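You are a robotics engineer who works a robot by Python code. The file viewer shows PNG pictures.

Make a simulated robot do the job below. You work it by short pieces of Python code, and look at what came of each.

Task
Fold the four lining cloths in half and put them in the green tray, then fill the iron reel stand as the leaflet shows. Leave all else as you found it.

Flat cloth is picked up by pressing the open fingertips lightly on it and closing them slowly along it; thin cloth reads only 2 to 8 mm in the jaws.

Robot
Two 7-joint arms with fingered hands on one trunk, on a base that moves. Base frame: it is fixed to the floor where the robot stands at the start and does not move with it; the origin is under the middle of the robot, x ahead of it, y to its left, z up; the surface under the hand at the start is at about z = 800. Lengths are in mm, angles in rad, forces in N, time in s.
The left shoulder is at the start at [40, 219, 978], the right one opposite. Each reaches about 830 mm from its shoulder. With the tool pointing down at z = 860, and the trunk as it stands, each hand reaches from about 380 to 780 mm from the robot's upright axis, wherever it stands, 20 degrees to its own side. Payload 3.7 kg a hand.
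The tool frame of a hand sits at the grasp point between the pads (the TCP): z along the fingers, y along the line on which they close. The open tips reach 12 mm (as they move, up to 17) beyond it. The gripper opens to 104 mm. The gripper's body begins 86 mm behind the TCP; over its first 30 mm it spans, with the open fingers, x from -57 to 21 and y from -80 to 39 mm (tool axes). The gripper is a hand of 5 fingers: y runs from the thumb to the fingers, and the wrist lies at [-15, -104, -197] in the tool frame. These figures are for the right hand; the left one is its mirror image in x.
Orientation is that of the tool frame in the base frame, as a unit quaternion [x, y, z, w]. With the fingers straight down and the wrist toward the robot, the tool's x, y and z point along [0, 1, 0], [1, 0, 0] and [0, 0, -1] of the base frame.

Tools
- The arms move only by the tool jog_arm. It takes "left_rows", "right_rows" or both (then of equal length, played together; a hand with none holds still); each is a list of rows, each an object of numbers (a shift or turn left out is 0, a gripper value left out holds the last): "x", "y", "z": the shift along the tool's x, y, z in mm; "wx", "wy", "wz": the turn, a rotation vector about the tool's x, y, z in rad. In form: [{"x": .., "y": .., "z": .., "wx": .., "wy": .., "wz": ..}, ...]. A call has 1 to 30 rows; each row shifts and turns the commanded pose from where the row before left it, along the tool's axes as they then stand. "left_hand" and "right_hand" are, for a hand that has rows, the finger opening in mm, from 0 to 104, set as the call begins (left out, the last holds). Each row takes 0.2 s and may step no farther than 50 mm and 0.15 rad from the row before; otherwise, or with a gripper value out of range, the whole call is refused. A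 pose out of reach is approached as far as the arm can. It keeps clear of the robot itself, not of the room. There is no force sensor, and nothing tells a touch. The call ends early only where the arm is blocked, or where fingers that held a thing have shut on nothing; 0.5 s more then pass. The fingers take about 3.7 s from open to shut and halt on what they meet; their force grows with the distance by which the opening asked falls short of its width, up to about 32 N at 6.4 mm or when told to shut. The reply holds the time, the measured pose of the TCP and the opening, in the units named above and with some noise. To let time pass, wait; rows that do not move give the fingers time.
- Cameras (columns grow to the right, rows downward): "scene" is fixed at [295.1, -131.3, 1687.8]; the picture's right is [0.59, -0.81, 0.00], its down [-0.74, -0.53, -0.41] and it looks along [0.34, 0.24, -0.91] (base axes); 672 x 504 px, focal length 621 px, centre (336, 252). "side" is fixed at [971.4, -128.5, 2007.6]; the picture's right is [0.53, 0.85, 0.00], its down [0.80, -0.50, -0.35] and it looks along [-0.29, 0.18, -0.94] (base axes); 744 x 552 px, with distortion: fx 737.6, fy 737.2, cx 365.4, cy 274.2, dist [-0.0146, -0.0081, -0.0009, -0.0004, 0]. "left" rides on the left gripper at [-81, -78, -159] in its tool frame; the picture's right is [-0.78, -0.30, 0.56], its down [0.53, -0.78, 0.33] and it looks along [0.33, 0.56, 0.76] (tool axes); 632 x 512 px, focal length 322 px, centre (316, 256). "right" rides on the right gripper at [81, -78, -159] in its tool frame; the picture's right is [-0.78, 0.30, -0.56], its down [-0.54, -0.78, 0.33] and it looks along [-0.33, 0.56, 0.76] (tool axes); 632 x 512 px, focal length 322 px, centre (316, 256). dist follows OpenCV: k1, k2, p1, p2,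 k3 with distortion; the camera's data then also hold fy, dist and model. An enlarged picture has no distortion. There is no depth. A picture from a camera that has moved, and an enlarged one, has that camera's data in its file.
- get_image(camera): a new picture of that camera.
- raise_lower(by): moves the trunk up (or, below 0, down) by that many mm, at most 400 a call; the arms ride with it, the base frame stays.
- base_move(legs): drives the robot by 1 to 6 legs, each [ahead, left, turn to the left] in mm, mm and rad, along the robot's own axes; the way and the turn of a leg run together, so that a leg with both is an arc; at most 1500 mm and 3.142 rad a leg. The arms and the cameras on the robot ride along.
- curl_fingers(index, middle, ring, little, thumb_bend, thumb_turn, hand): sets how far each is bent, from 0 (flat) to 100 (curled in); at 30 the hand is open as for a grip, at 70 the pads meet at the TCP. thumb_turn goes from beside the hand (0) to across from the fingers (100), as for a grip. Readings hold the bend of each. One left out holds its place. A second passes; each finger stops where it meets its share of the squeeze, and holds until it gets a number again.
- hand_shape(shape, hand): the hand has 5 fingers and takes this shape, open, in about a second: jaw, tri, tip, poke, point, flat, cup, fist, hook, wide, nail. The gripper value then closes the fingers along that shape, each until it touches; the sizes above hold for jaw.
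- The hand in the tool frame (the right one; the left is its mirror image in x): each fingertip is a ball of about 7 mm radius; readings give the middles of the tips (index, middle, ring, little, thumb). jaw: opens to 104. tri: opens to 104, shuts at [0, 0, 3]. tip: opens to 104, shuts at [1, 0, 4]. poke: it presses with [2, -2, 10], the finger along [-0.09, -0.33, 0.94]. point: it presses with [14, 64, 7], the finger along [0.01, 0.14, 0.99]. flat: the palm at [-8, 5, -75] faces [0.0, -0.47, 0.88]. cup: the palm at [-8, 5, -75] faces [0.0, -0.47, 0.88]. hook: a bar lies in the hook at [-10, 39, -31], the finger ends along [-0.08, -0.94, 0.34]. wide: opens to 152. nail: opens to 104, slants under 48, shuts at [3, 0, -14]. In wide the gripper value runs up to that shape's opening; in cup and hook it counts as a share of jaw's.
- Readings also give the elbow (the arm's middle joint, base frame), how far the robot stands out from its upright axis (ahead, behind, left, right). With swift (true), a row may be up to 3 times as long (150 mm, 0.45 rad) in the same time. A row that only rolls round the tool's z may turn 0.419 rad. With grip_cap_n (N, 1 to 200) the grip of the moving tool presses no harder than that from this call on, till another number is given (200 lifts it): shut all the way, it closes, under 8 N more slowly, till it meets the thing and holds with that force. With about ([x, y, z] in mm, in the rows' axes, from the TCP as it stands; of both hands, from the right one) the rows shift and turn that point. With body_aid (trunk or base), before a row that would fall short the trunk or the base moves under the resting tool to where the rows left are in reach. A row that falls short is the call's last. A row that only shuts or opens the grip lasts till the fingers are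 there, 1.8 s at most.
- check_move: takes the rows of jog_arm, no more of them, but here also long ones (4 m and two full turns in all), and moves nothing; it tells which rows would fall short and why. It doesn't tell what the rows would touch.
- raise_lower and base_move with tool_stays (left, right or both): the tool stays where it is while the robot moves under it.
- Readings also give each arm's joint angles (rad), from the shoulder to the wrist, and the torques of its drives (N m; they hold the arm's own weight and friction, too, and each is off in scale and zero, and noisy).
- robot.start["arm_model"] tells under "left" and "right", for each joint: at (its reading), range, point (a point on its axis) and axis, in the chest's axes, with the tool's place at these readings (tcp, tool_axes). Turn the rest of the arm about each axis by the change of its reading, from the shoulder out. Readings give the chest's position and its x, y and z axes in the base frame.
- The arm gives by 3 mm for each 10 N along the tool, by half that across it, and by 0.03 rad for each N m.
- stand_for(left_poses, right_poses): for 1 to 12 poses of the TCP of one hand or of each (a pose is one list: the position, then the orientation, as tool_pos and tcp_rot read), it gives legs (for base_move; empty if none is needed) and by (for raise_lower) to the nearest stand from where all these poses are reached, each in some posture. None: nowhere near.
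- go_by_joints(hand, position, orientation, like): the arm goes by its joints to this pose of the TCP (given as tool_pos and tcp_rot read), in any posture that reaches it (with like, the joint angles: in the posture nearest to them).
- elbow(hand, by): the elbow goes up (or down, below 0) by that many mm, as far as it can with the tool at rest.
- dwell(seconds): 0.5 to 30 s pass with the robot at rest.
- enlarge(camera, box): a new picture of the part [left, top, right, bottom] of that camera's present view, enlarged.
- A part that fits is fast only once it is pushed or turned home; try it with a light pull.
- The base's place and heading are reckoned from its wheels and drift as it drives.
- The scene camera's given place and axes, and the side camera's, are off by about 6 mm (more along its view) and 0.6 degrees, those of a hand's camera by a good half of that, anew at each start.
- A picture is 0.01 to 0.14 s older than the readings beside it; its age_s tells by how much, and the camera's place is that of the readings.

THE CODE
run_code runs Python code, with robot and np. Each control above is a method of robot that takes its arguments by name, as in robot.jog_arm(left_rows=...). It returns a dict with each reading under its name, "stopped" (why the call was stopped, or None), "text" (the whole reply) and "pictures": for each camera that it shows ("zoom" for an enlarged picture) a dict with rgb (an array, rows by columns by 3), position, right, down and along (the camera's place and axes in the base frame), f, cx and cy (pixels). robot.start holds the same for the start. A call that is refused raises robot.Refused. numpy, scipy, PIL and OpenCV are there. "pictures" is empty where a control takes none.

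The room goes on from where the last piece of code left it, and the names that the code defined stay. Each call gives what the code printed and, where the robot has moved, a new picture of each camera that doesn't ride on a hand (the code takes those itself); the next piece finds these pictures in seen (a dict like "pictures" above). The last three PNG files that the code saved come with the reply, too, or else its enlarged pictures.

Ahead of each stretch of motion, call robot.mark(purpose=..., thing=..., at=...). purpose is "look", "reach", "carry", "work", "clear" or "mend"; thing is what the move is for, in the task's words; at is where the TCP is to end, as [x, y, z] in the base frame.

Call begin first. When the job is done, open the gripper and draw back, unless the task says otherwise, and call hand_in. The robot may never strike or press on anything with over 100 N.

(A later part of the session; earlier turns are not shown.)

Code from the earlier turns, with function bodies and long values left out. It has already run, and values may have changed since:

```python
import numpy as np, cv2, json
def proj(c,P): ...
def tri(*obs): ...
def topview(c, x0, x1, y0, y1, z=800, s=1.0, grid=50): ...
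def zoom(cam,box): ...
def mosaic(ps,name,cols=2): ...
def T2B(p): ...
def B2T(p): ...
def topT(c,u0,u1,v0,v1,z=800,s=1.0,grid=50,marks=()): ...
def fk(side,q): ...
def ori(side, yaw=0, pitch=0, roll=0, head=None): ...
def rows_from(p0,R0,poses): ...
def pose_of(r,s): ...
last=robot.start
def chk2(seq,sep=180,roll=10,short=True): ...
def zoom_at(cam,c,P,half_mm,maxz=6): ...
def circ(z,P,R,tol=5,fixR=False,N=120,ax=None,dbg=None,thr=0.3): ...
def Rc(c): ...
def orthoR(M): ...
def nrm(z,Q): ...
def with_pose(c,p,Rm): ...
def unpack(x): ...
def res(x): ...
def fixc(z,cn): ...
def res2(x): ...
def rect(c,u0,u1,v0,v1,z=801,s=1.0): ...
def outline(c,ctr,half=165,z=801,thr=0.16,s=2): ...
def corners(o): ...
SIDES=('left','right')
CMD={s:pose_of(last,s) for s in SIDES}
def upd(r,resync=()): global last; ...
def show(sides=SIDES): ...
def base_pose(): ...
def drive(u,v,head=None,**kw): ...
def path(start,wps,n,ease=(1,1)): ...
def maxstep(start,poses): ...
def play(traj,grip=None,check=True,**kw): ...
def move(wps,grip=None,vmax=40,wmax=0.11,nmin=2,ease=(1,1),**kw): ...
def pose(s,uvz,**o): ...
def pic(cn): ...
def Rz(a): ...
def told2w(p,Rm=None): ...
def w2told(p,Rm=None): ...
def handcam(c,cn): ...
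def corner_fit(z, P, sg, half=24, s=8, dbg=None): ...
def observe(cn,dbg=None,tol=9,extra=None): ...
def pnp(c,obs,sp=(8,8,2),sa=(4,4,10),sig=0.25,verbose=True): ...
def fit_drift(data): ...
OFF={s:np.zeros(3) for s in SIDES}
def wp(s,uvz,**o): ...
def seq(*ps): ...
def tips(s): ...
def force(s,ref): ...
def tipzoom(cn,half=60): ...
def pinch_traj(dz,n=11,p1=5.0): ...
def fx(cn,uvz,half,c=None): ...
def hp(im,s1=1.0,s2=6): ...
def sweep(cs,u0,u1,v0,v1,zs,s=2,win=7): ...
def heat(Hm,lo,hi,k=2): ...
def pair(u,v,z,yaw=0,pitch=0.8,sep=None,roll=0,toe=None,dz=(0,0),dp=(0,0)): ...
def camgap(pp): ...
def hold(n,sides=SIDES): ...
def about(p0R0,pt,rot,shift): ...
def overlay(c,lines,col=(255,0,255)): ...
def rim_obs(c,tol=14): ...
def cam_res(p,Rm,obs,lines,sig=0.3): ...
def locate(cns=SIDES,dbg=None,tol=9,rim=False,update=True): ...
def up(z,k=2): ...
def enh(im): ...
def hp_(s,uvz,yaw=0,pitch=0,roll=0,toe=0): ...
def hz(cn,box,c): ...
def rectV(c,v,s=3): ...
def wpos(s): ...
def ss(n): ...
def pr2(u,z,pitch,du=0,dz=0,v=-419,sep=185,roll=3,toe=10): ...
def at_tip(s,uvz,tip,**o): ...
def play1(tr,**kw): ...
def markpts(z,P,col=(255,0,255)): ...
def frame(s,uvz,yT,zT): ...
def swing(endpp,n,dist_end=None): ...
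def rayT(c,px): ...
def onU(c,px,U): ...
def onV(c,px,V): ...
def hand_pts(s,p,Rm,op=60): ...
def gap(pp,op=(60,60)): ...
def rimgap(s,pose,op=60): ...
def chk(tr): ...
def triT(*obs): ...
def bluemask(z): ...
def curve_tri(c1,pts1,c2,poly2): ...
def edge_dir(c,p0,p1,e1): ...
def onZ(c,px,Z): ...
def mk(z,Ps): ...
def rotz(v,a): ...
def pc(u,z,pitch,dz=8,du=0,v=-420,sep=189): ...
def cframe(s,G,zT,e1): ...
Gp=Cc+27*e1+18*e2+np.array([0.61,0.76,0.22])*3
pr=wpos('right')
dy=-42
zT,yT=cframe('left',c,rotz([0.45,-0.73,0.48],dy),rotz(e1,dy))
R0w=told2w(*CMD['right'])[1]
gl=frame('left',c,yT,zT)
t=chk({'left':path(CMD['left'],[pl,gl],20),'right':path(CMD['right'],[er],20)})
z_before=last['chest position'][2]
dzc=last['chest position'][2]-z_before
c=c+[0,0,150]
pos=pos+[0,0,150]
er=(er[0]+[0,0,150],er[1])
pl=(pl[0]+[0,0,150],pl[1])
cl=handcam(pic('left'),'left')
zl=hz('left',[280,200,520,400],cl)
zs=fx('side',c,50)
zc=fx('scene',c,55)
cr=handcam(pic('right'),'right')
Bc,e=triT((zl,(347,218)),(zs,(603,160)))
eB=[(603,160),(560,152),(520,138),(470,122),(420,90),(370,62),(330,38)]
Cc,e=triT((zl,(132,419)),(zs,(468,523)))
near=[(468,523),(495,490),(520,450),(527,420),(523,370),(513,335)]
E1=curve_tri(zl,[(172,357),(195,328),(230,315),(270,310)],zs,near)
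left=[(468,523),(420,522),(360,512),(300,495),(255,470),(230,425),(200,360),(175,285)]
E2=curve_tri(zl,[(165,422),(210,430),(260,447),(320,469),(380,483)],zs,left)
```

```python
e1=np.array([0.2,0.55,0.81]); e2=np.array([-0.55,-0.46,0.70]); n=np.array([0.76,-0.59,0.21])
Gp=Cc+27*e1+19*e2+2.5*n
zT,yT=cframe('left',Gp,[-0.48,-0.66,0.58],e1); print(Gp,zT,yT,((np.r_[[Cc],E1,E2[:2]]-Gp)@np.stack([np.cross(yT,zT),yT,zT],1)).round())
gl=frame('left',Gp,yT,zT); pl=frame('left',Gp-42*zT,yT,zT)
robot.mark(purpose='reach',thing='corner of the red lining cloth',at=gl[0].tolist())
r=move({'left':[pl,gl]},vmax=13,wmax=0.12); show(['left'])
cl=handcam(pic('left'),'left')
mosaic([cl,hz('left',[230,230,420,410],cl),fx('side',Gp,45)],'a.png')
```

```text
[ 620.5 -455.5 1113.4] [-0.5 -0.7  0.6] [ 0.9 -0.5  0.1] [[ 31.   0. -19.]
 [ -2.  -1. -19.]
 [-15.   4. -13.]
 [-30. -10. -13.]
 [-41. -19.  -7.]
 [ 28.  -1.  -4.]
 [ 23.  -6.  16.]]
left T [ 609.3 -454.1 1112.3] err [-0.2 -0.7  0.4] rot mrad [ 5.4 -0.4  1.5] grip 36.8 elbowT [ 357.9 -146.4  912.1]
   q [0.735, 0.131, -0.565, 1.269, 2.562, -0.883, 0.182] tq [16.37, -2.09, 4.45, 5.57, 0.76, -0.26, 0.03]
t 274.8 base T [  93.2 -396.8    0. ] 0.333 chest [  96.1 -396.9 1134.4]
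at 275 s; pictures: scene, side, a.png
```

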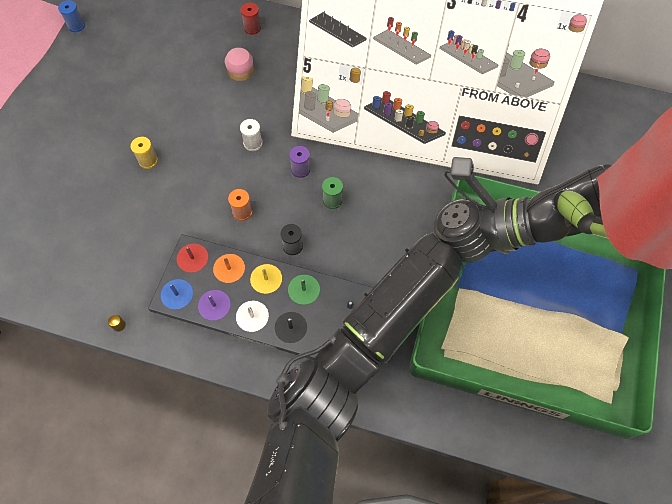

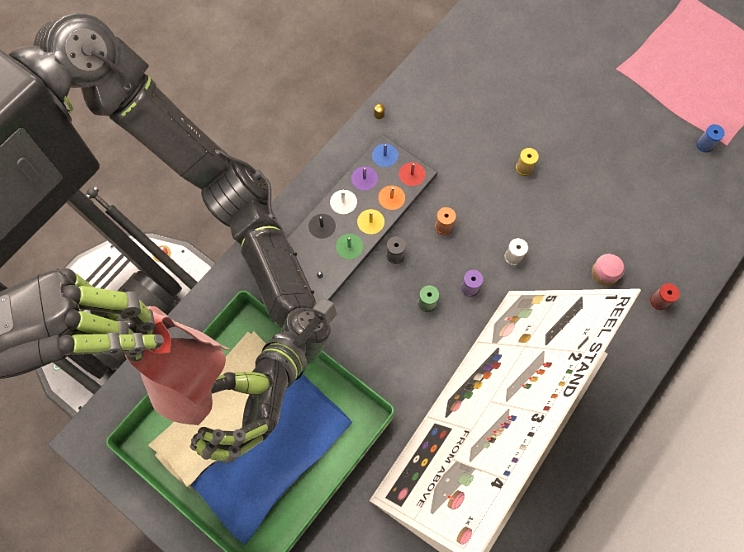

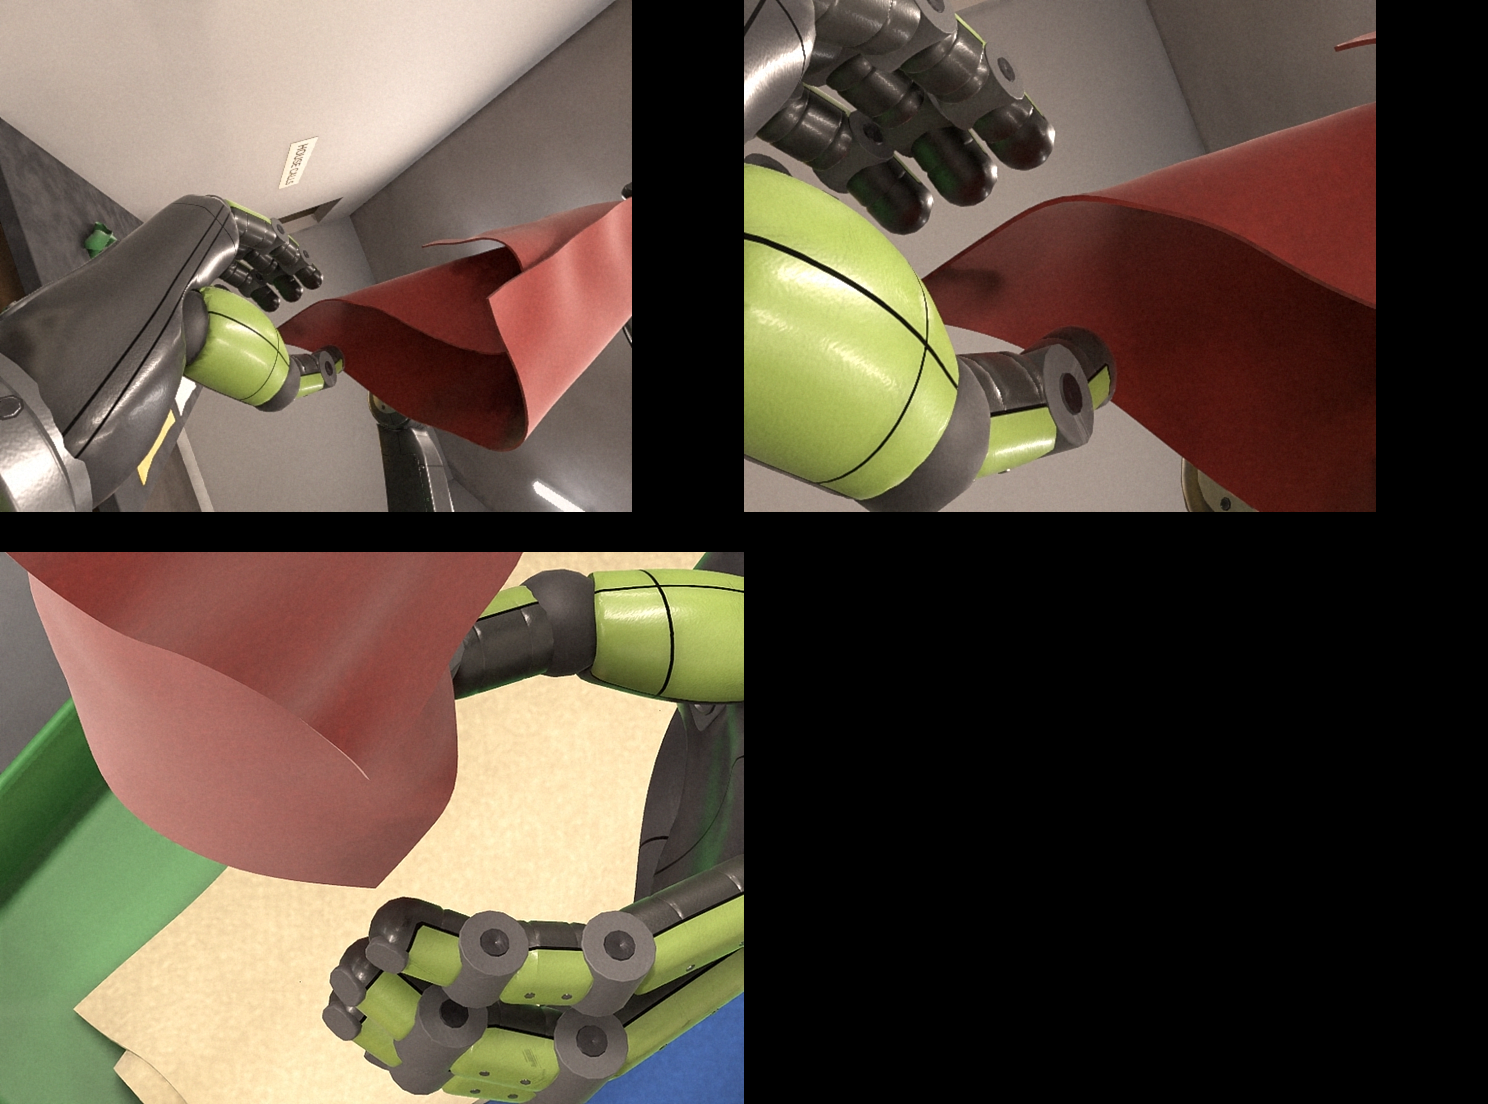

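```python
r=play({'left':[CMD['left']]*7},grip=0,grip_cap_n=8)
cl=handcam(pic('left'),'left')
mosaic([hz('left',[230,230,420,410],cl),fx('side',Gp,45)],'a.png')
eL=hp_('left',[615,-350,1240],yaw=-90,pitch=33,roll=-8,toe=8)
mL=frame('left',[630,-370,1150],[0.75,-0.35,0.55],[-0.2,-0.93,-0.3])
eR=hp_('right',[620,-545,1190],yaw=40,pitch=25,roll=25,toe=8); mR=hp_('right',[600,-510,1300],yaw=52,pitch=32,roll=0,toe=8)
trA={'left':path(CMD['left'],[mL,eL],24),'right':path(CMD['right'],[mR,eR],24)}
print([maxstep(CMD[s],trA[s]) for s in SIDES],chk(trA))
print([round(gap({s:trA[s][i] for s in SIDES},(0,0))) for i in range(24)])
print([round(np.linalg.norm(trA['left'][i][0]-trA['right'][i][0])) for i in range(24)])
```

```text
[(np.float64(11.576735986171245), np.float64(0.1332650088692928)), (np.float64(12.40687086257103), np.float64(0.04384521055208697))] every row is in reach
left 
[230, 227, 222, 216, 210, 204, 199, 194, 189, 184, 179, 173, 168, 163, 159, 156, 155, 155, 157, 160, 163, 166, 168, 168]
[262, 259, 254, 248, 241, 235, 229, 225, 221, 217, 212, 207, 202, 197, 193, 191, 189, 189, 190, 193, 195, 198, 200, 201]
at 281 s; pictures: scene, side, a.png
```

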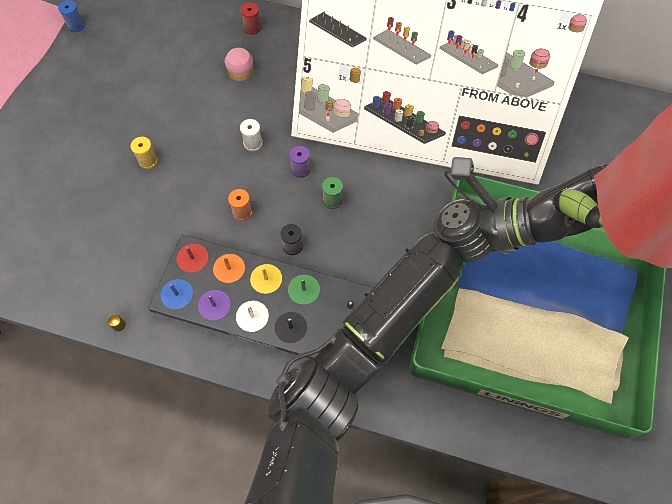

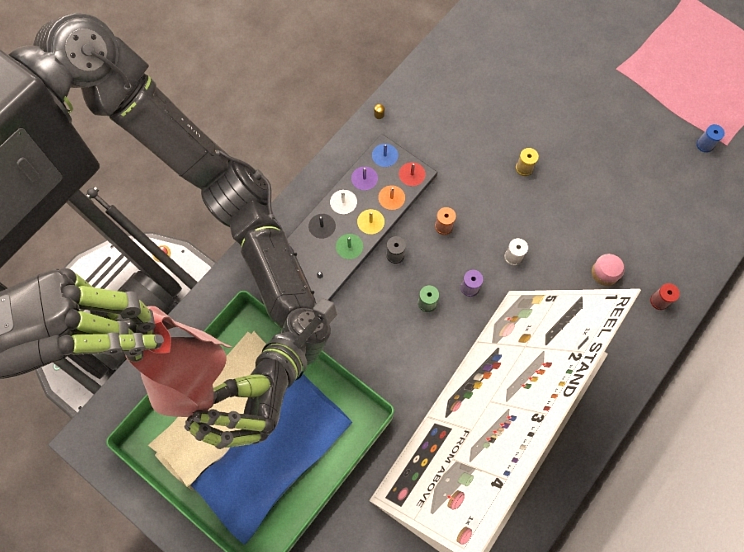

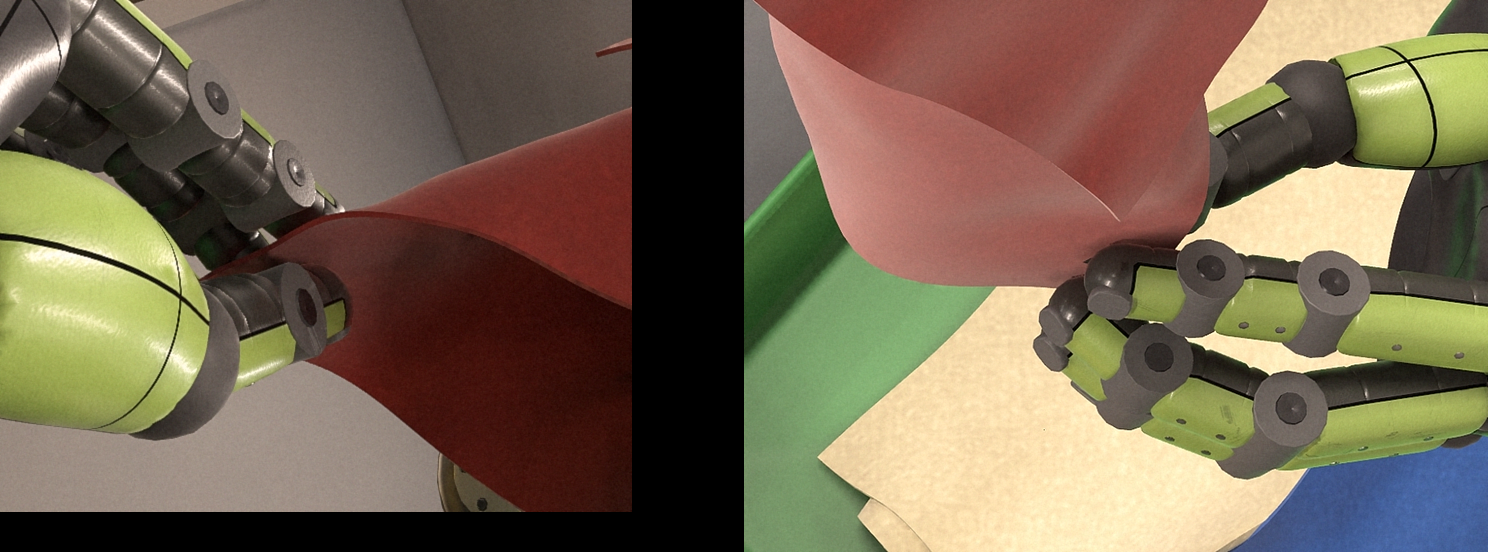

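```python
robot.mark(purpose='work',thing='hang the red lining cloth from its corner',at=eL[0].tolist())
r=play(trA); show()
mosaic([pic('left'),pic('right')],'a.png')
```

```text
left T [ 605.5 -348.9 1239.5] err [-0.5 -1.   1. ] rot mrad [-3.2 -0.   0.7] grip 0.0 elbowT [ 426.5  -56.2 1143. ]
   q [1.545, 0.431, -0.648, 1.227, 2.023, -1.466, -0.805] tq [17.94, -0.03, 5.41, 1.34, 0.65, 0.98, 0.11]
right T [ 605.9 -542.9 1192.3] err [-1.3  0.1  0.3] rot mrad [ 0.1 -1.4 -3.1] grip 0.0 elbowT [ 340.5 -856.2 1133.9]
   q [1.503, 0.911, -0.902, 1.58, 2.044, -1.1, -0.101] tq [14.72, -0.87, 5.82, 1.46, 0.48, 1.03, 0.04]
t 287.7 base T [  93.1 -396.8    0. ] 0.333 chest [  96.4 -396.9 1134.6]
at 289 s; pictures: scene, side, a.png
```

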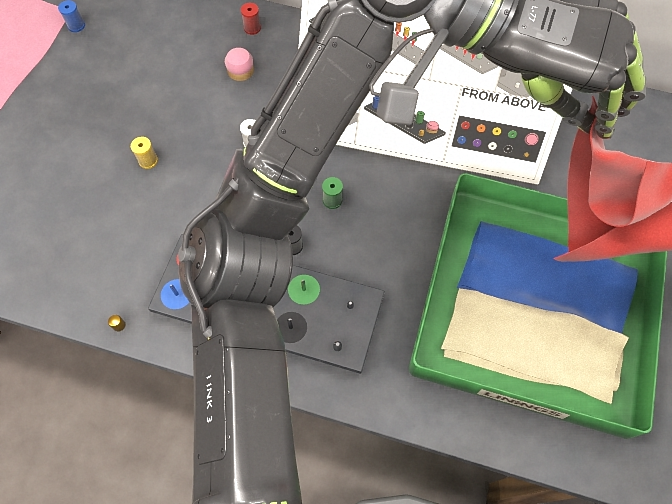

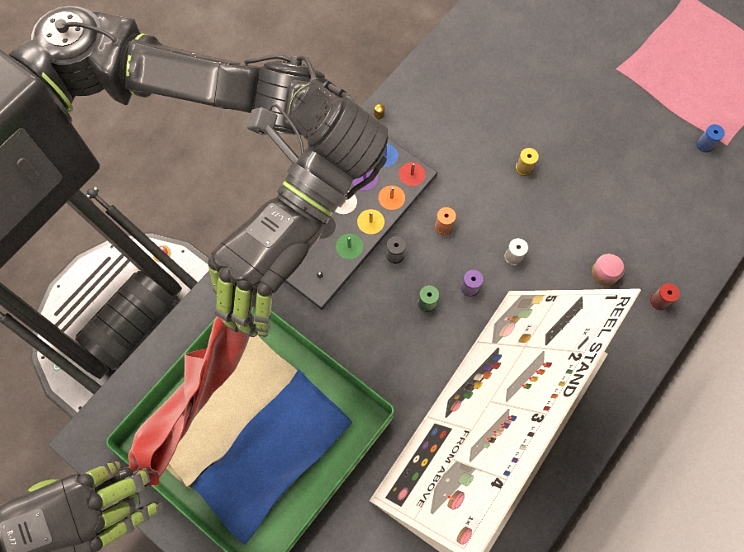

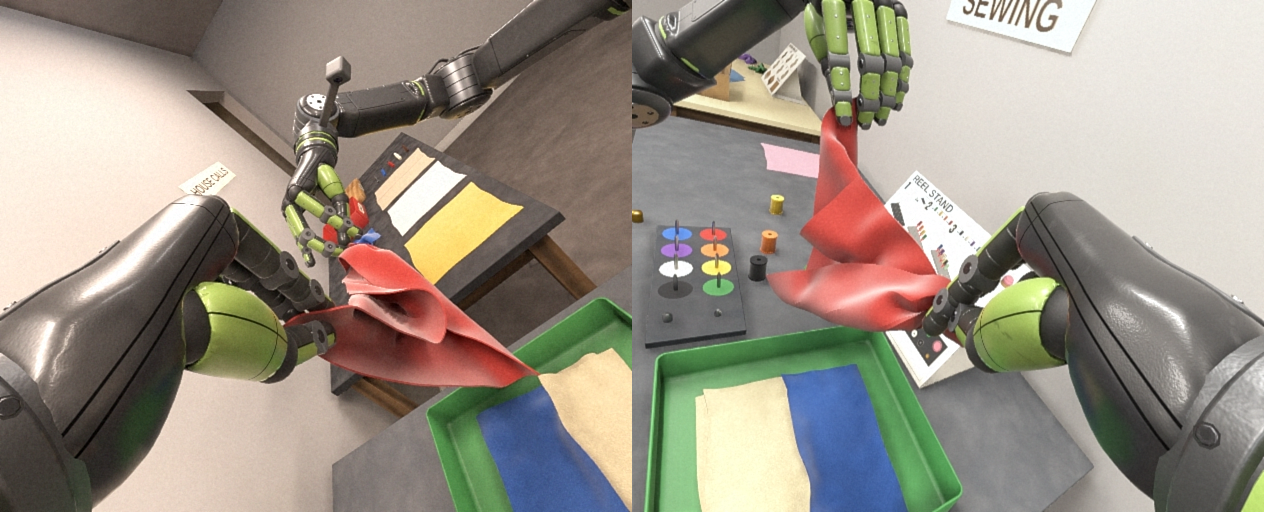

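```python
sbR=frame('right',[645,-520,1075],[0.95,0.3,0],[-0.3,0.95,0.0])
tr={'right':[CMD['right']]*3+path(CMD['right'],[hp_('right',[630,-565,1150],yaw=32,pitch=15,roll=50,toe=5),sbR],14)}
print(maxstep(CMD['right'],tr['right']))
robot.mark(purpose='reach',thing='second corner of the red lining cloth',at=sbR[0].tolist())
r=play(tr,grip=36); show(['right'])
cr=handcam(pic('right'),'right')
ctr=wpos('left')+[0,-20,-180]
mosaic([pic('left'),cr,fx('side',ctr,70),fx('scene',ctr,110)],'a.png')
```

```text
(np.float64(14.169257450714166), np.float64(0.11651139614070832))
right T [ 631.5 -518.2 1076.7] err [-1.3  0.3 -0.3] rot mrad [3.  0.9 1.6] grip 37.0 elbowT [ 316.7 -842.2 1007.9]
   q [0.904, 0.84, -0.771, 1.506, 2.475, -0.796, 0.302] tq [14.9, 3.69, 5.73, 3.62, 0.93, 0.42, 0.06]
t 293.2 base T [  93.2 -396.8    0. ] 0.333 chest [  96.4 -397.1 1133.6]
at 296 s; pictures: scene, side, a.png
```

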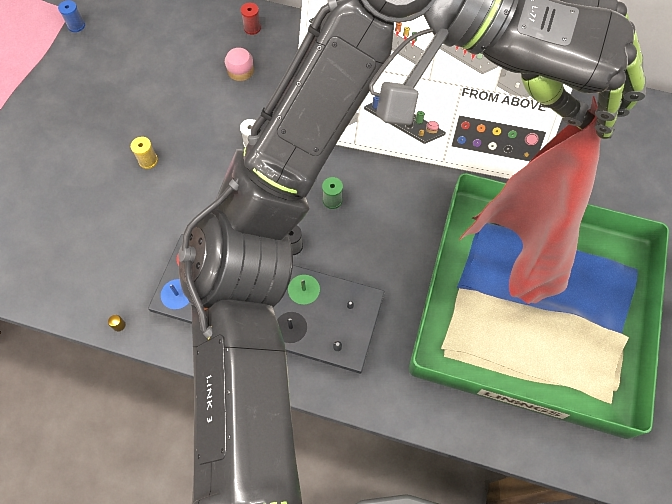

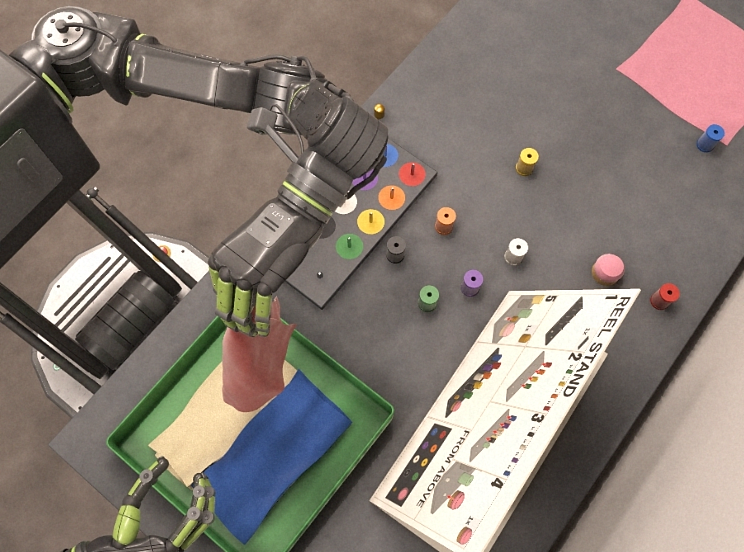

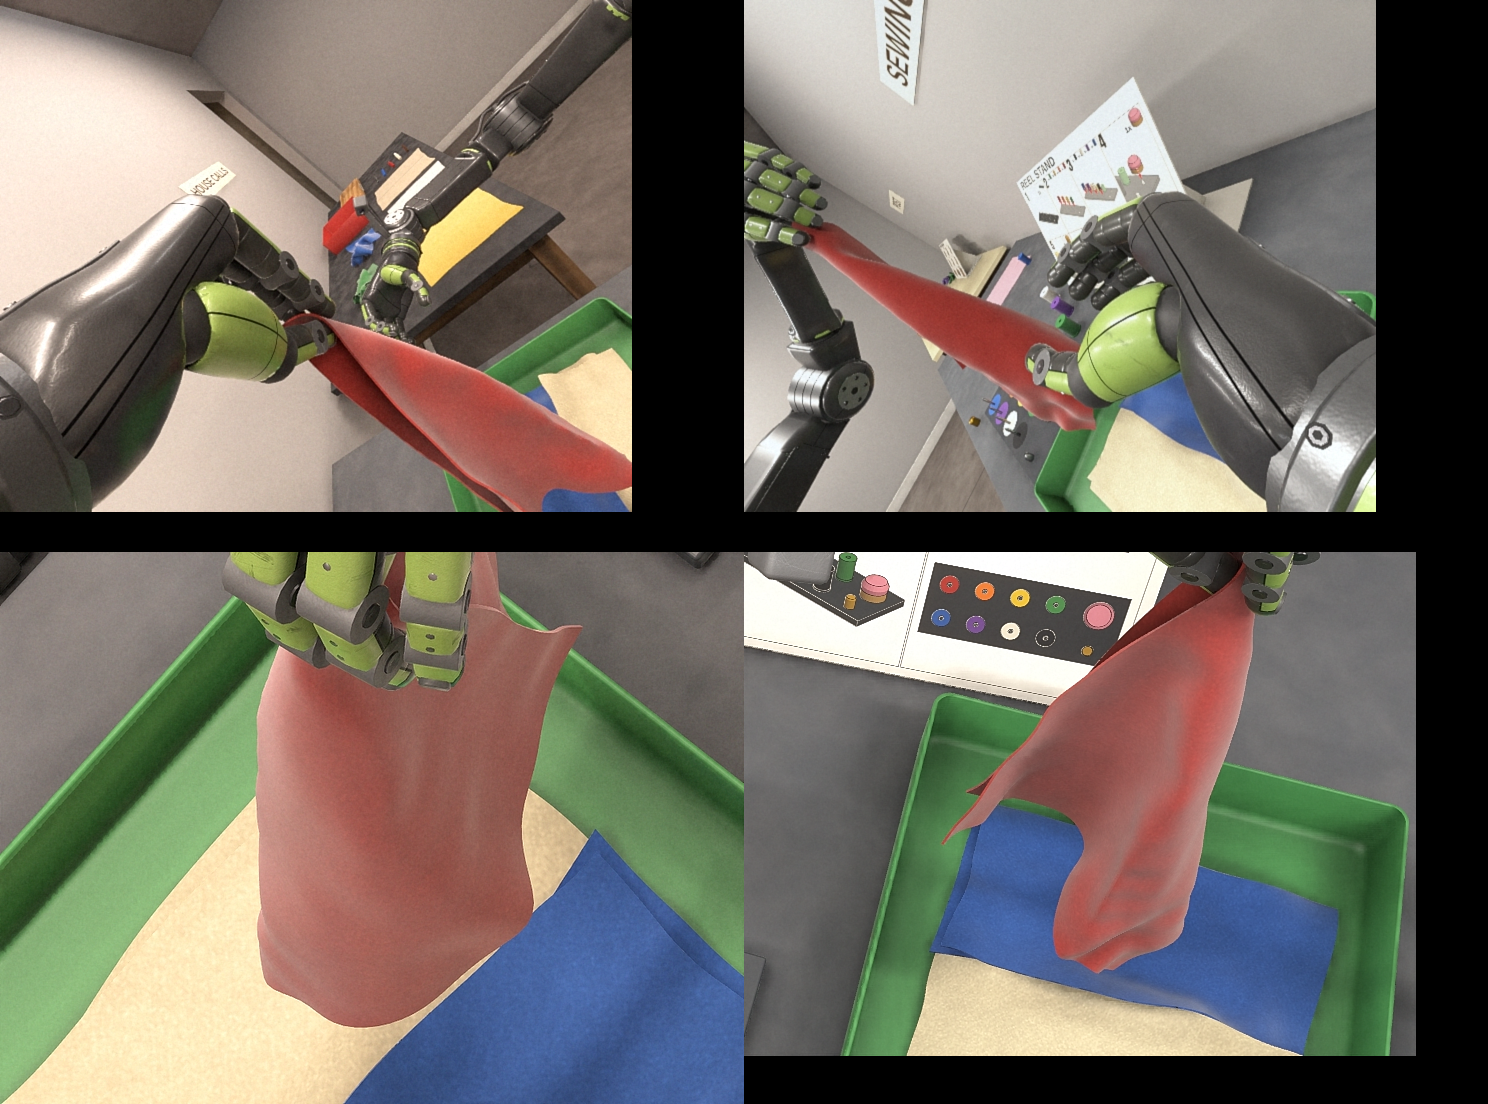

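```python
cl=handcam(pic('left'),'left')
zc=fx('scene',[610,-300,1060],55); zs=fx('side',[610,-305,1080],45); zl=hz('left',[290,290,632,512],cl)
mosaic([enh(np.asarray(z['rgb'])) for z in (zc,zs,zl)],'a.png')
```

```text
at 298 s; pictures: a.png
```

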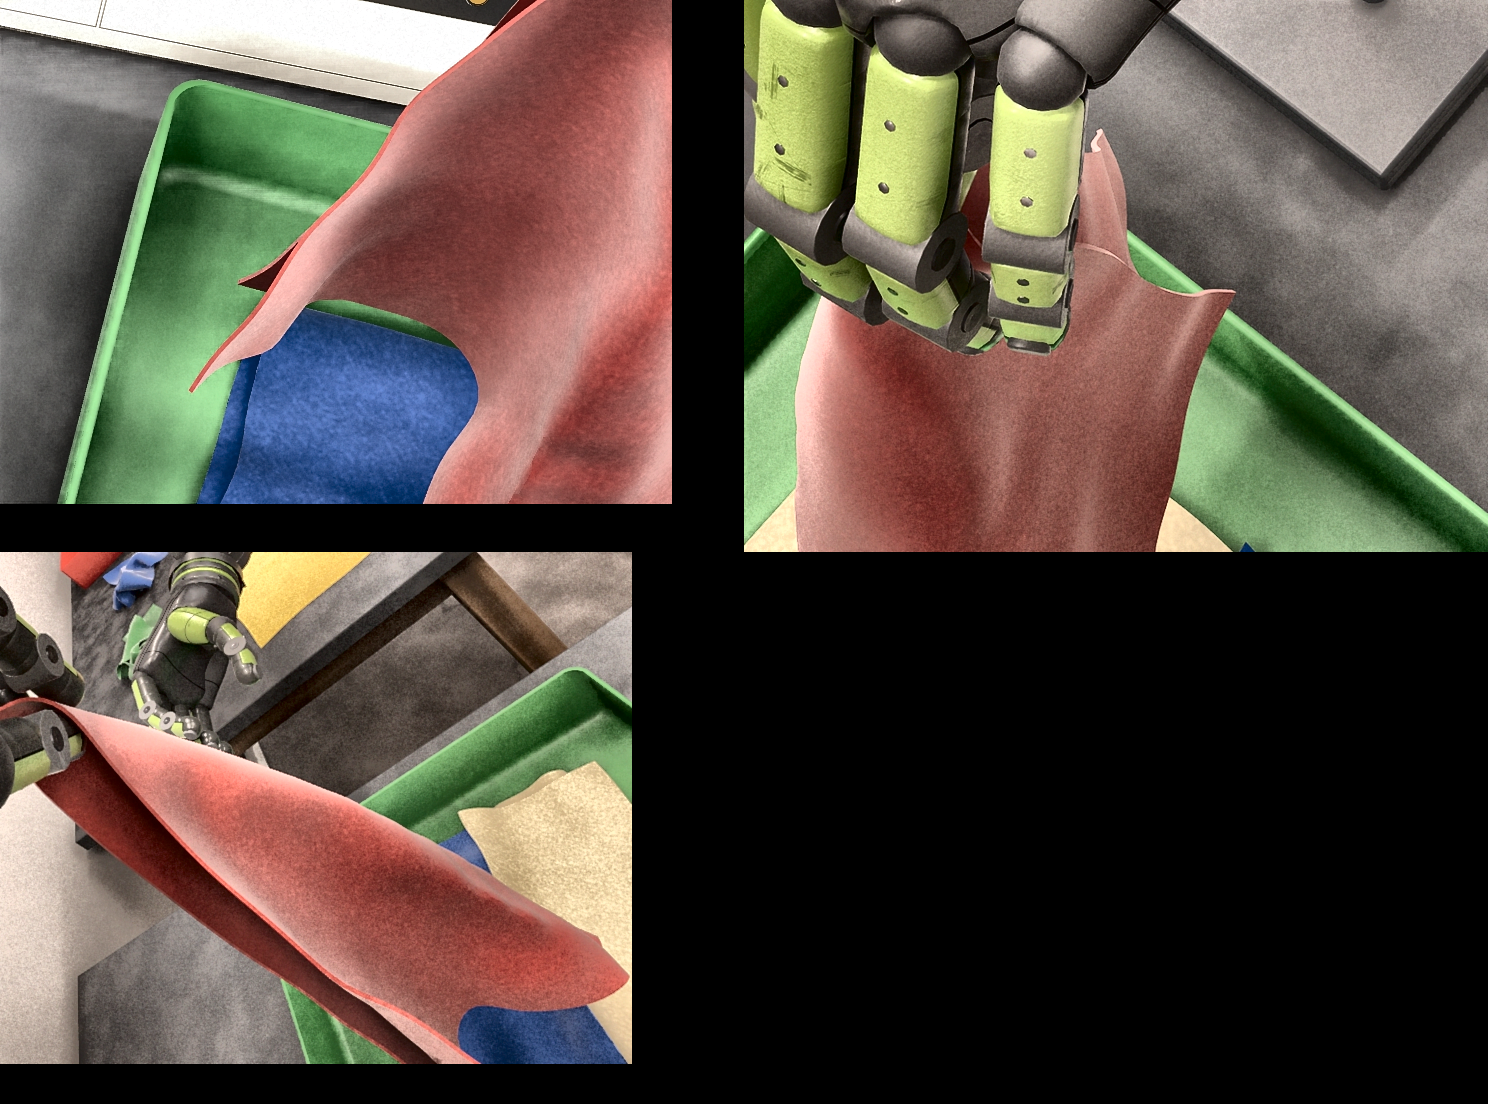

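```python
Nc,e=triT((zc,(192,391)),(zs,(357,130))); Fc,e2_=triT((zc,(238,284)),(zs,(491,291))); print(Nc,e,Fc,e2_)
E2=curve_tri(zc,[(212,368),(262,353),(285,330)],zs,[(357,130),(370,160),(382,195),(386,230),(386,262)])
pl_=wpos('left'); dy=105; pos=np.array([660,-395,1240.])
R0w=told2w(*CMD['left'])[1]; eL=w2told(T2B(pos-OFF['left']),Rz(np.radians(dy))@R0w)
c=pos+rotz(Nc-pl_,dy); a2=rotz(E2[1]-Nc,dy); print(c,a2/np.linalg.norm(a2),pos+rotz(Fc-pl_,dy))
zT,yT=cframe('right',c,[0.35,0.92,0.1],[0,0,1]); pR=frame('right',c+[0,0,25]-70*zT,yT,zT)
tr={'left':path(CMD['left'],[eL],26),'right':path(CMD['right'],[pR],26)}
print(chk(tr),[maxstep(CMD[s],tr[s]) for s in SIDES],min(gap({s:tr[s][i] for s in SIDES},(0,36)) for i in range(26)))
```

```text
[ 573.2 -275.1 1037.8] [0.3, 0.3] [ 617.3 -282.1 1019.2] [0.2, 0.2]
(212, 368) [372. 165.] [ 581.2 -279.  1037.3] [0.0, 0.0]
(262, 353) [386. 254.] [ 594.8 -291.5 1026.9] [0.0, 0.0]
(285, 330) [386. 262.] [ 598.3 -294.6 1035.7] [0.4, 0.4]
[ 598.5 -454.8 1037.8] [ 0.4  0.9 -0.4] [ 593.8 -410.4 1019.2]
every row is in reach
left  [(np.float64(3.127462781566387), np.float64(0.09005986779965323)), (np.float64(3.62931994602356), np.float64(0.03325696466632095))] 200.39856956404552
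at 298 s; pictures: scene, side
```

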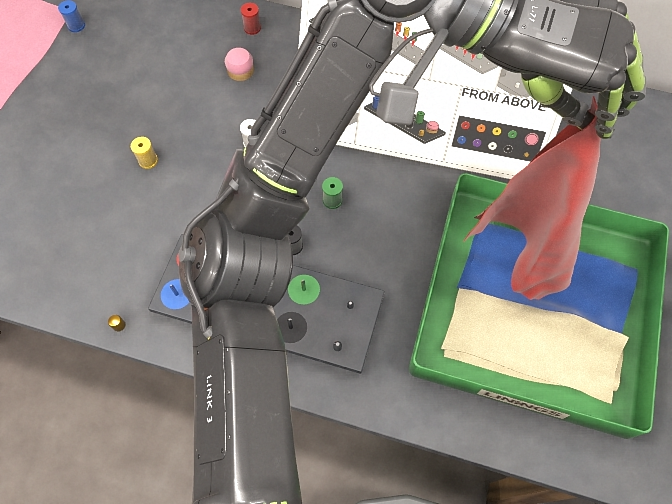

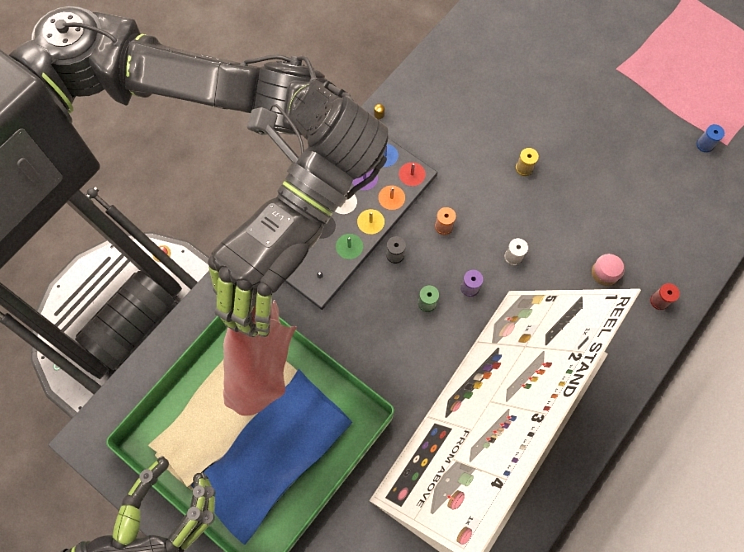

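```python
robot.mark(purpose='reach',thing='second corner of the red lining cloth',at=pR[0].tolist())
r=play(tr,grip=None); show()
cr=handcam(pic('right'),'right'); ctr=c+[5,10,20]
zr=hz('right',[130,230,380,440],cr); zc=fx('scene',ctr,55); zs=fx('side',ctr,50)
mosaic([cr['rgb']]+[enh(np.asarray(z['rgb'])) for z in (zr,zc,zs)],'a.png')
```

```text
left T [ 649.4 -394.8 1239.8] err [-0.7 -1.1  1.3] rot mrad [2.7 1.4 3. ] grip 0.0 elbowT [ 414.4 -156.6 1282.1]
   q [2.044, 0.126, -1.422, 1.513, 0.785, -1.812, 1.22] tq [15.57, 2.42, 6.73, -2.49, -1.08, 0.2, 0.07]
right T [ 560.5 -516.6 1057.5] err [-0.9  0.3 -0.2] rot mrad [-1.9 -4.4  0.7] grip 37.0 elbowT [ 232.6 -903.9 1045. ]
   q [0.771, 1.192, -1.131, 2.314, 2.484, 0.543, 0.288] tq [10.23, 5.22, 5.77, 3.38, -0.46, 0.23, 0.05]
t 303.7 base T [  93.1 -396.8    0. ] 0.333 chest [  95.3 -398.1 1134.5]
at 304 s; pictures: scene, side, a.png
```

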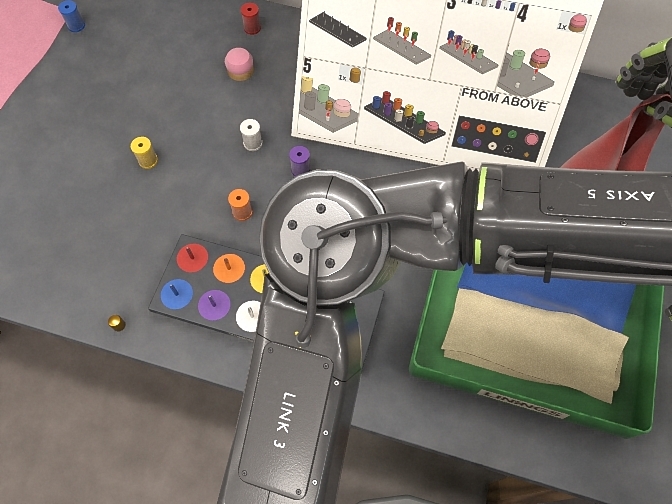

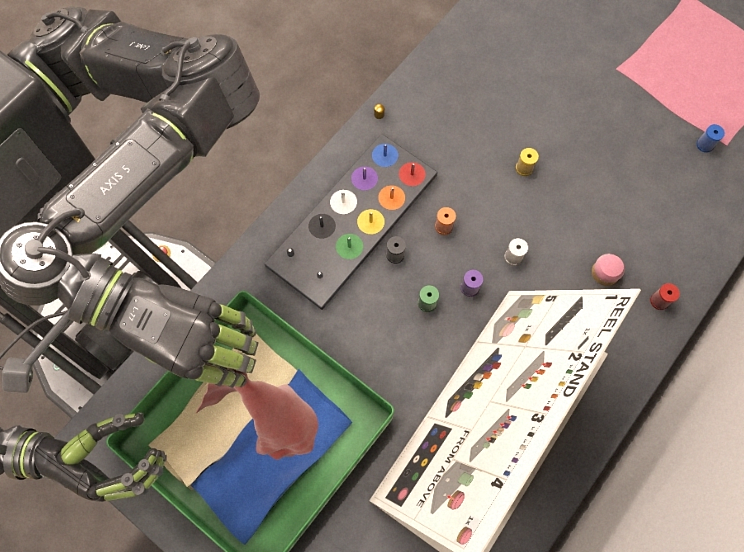

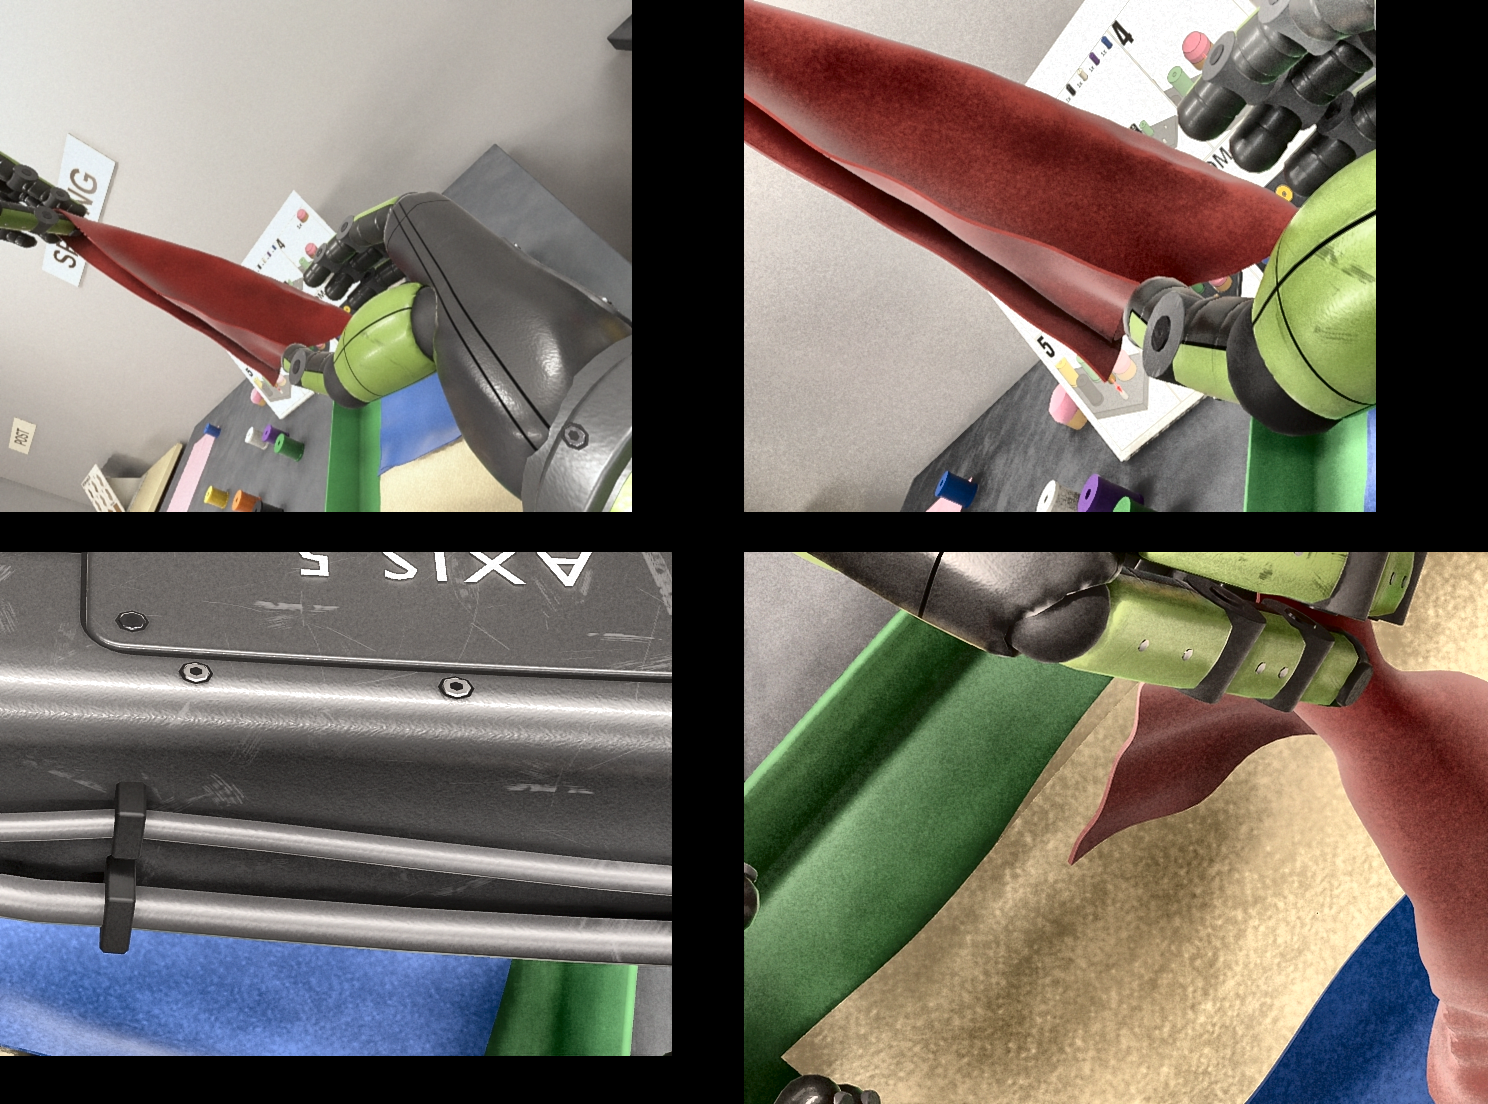

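```python
nearS=[(328,311),(345,280),(362,240),(375,205),(392,180),(398,135)]
E1=curve_tri(zr,[(388,289),(365,277),(340,265),(305,251),(270,237),(225,222),(180,203)],zs,nearS)
for Z in (1028,1038,1048): print(onZ(zs,(328,311),Z),proj(zr,T2B(onZ(zs,(328,311),Z))))
print([onZ(zs,p,Z).round() for p,Z in [((380,280),1035),((450,252),1028),((500,205),1026),((560,180),1024)]])
print('other flap',curve_tri(zr,[(366,381)],cr if False else zs,[(300,0),(500,130)]) if False else '')
T=tips('right'); z1=fx('side',(T[4]+T[0])/2,35); mosaic([mk(z1,T)],'a.png',cols=1)
```

```text
(388, 289) [337. 294.] [ 595.2 -451.8 1039.4] [0.0, 0.0]
(365, 277) [342. 286.] [ 596.9 -449.7 1047.2] [0.0, 0.0]
(340, 265) [347. 275.] [ 598.6 -447.4 1055.5] [0.0, 0.0]
(305, 251) [355. 257.] [ 600.5 -443.4 1066.8] [0.0, 0.0]
(270, 237) [363. 238.] [ 602.4 -439.5 1078.1] [0.0, 0.0]
(225, 222) [373. 210.] [ 604.2 -433.9 1092.2] [0.0, 0.0]
(180, 203) [389. 184.] [ 607.5 -428.  1107.1] [0.0, 0.0]
[ 592.8 -455.9 1028. ] [424.1 304.4]
[ 595.7 -455.7 1038. ] [398.6 283.5]
[ 598.5 -455.6 1048. ] [373.  262.6]
[array([ 599., -444., 1035.]), array([ 605., -429., 1028.]), array([ 606., -415., 1026.]), array([ 612., -402., 1024.])]
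other flap
at 304 s; pictures: a.png
```

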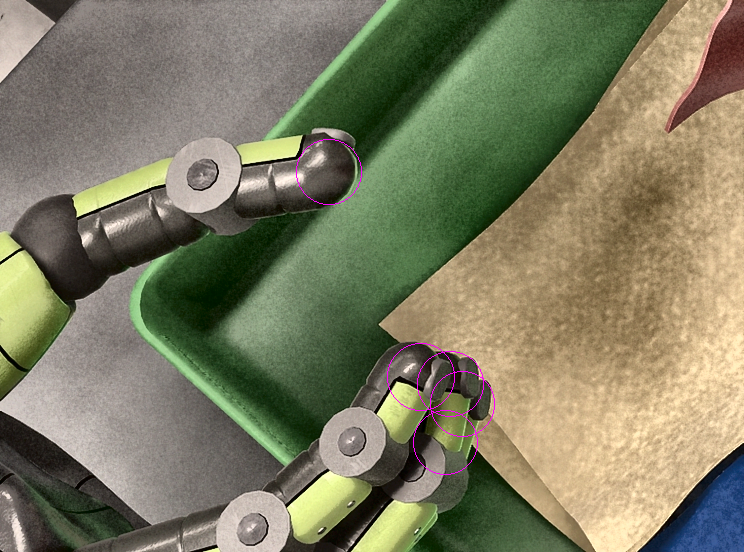

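```python
Nc=np.array([593,-456,1028.]); e1=np.array([0.2,0.32,0.93]); e2=np.array([0.35,0.87,-0.37])
Gp=Nc+27*e1+18*e2
zT,yT=cframe('right',Gp,[0.30,0.90,-0.32],e1)
gR=frame('right',Gp+1*yT,yT,zT); pR=frame('right',Gp+1*yT-45*zT,yT,zT)
robot.mark(purpose='reach',thing='second corner of the red lining cloth',at=gR[0].tolist())
r=move({'right':[pR,gR]},vmax=16,wmax=0.12); show(['right'])
cr=handcam(pic('right'),'right')
mosaic([cr,hz('right',[215,230,405,410],cr),fx('side',Gp,45),pic('left')],'a.png')
```

```text
right hand would fall short: row 7, 9 (row 7: joint 3, 5 at its end (1 is at the shoulder); short by 8.0 mm and 0.035 rad; another posture of the arm reaches the last pose; with body_aid the robot looks for a place from which the rows are in reach)
right fingertips at the last pose, as now bent (base frame): [[729.0, -202.0, 1051.0], [727.0, -208.0, 1035.0], [727.0, -217.0, 1021.0], [728.0, -233.0, 1011.0], [678.0, -204.0, 1050.0]]
Traceback (most recent call last):
  File "code137", line 6, in <module>
    r=move({'right':[pR,gR]},vmax=16,wmax=0.12); show(['right'])
  File "code12", line 60, in move
    return play(tr,grip,**kw)
  File "code12", line 48, in play
    if 'every row is in reach' not in t: print(t); raise RuntimeError('reach')
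                                                   ^^^^^^^^^^^^^^^^^^^^^^^^^^^
RuntimeError: reach
at 304 s; pictures: scene, side
```

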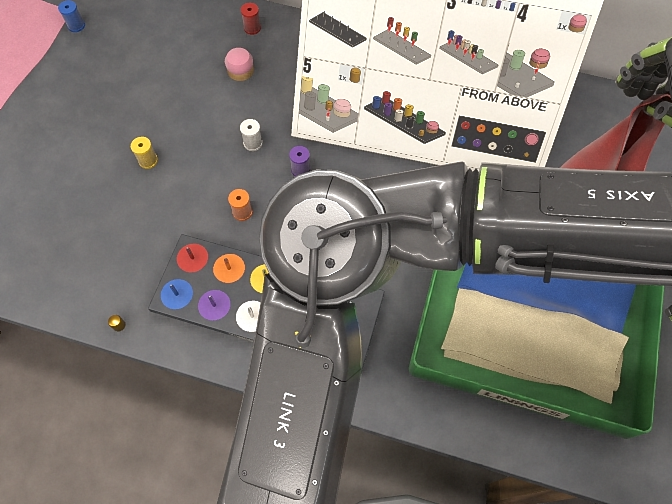

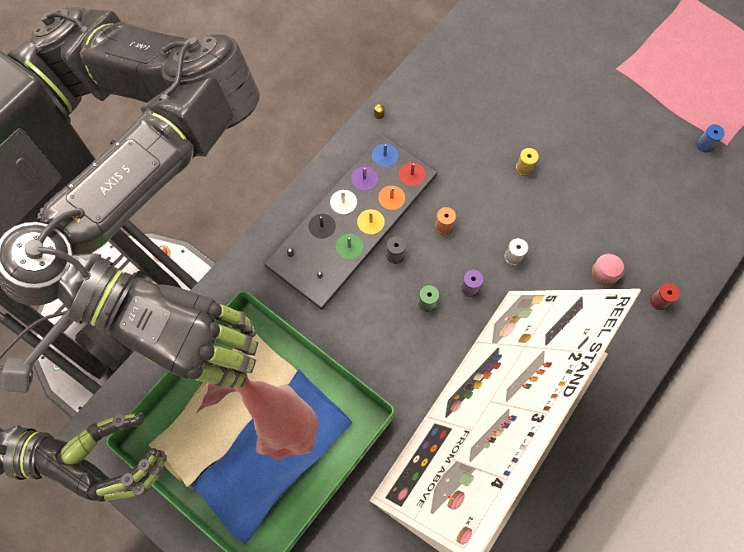

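```python
for zz in ([0.15,0.95,-0.25],[0.05,0.97,-0.2],[-0.05,0.97,-0.25],[0.3,0.92,-0.1],[0.15,0.97,-0.05],[0,1,0]):
    zT,yT=cframe('right',Gp,zz,e1)
    gR=frame('right',Gp+1*yT,yT,zT); pR=frame('right',Gp+1*yT-45*(0.5*zT+0.5*e2),yT,zT)
    p1=path(CMD['right'],[pR,gR],12)
    endR=hp_('right',[560,-515,1130],pitch=8,roll=2.5,toe=10)
    print(zz,chk({'right':p1})[:150],'|',chk({'right':p1+path(gR,[endR],18)})[:150])
```

```text
[0.15, 0.95, -0.25] every row is in reach
right  | right hand would fall short: row 17, 18, 19, 20, 21, 22, 23, 24, 25, 26, 27, 28 (row 17: joint 3, 5 at its end (1 is at the shoulder); short by 10.0 m
[0.05, 0.97, -0.2] every row is in reach
right  | right hand would fall short: row 18, 19, 20, 21, 22, 23, 24, 25, 26, 27, 28, 29 (row 18: joint 3, 5 at its end (1 is at the shoulder); short by 8.0 mm
[-0.05, 0.97, -0.25] every row is in reach
right  | right hand would fall short: row 18, 19, 20, 21, 22, 23 (row 18: joint 3, 5 at its end (1 is at the shoulder); short by 5.0 mm and 0.052 rad; another 
[0.3, 0.92, -0.1] every row is in reach
right  | right hand would fall short: row 17, 18, 19, 20, 21, 22, 23, 24, 25, 26, 27, 28 (row 17: joint 3, 5 at its end (1 is at the shoulder); short by 5.0 mm
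[0.15, 0.97, -0.05] every row is in reach
right  | right hand would fall short: row 19, 20, 21, 22, 23, 24, 25, 26, 27, 28, 29 (row 19: joint 3, 5 at its end (1 is at the shoulder); short by 11.0 mm an
[0, 1, 0] every row is in reach
right  | right hand would fall short: row 20, 21, 22, 23, 24, 25, 26, 27, 28 (row 20: joint 3, 5 at its end (1 is at the shoulder); short by 10.0 mm and 0.105
at 304 s; pictures: scene, side
```

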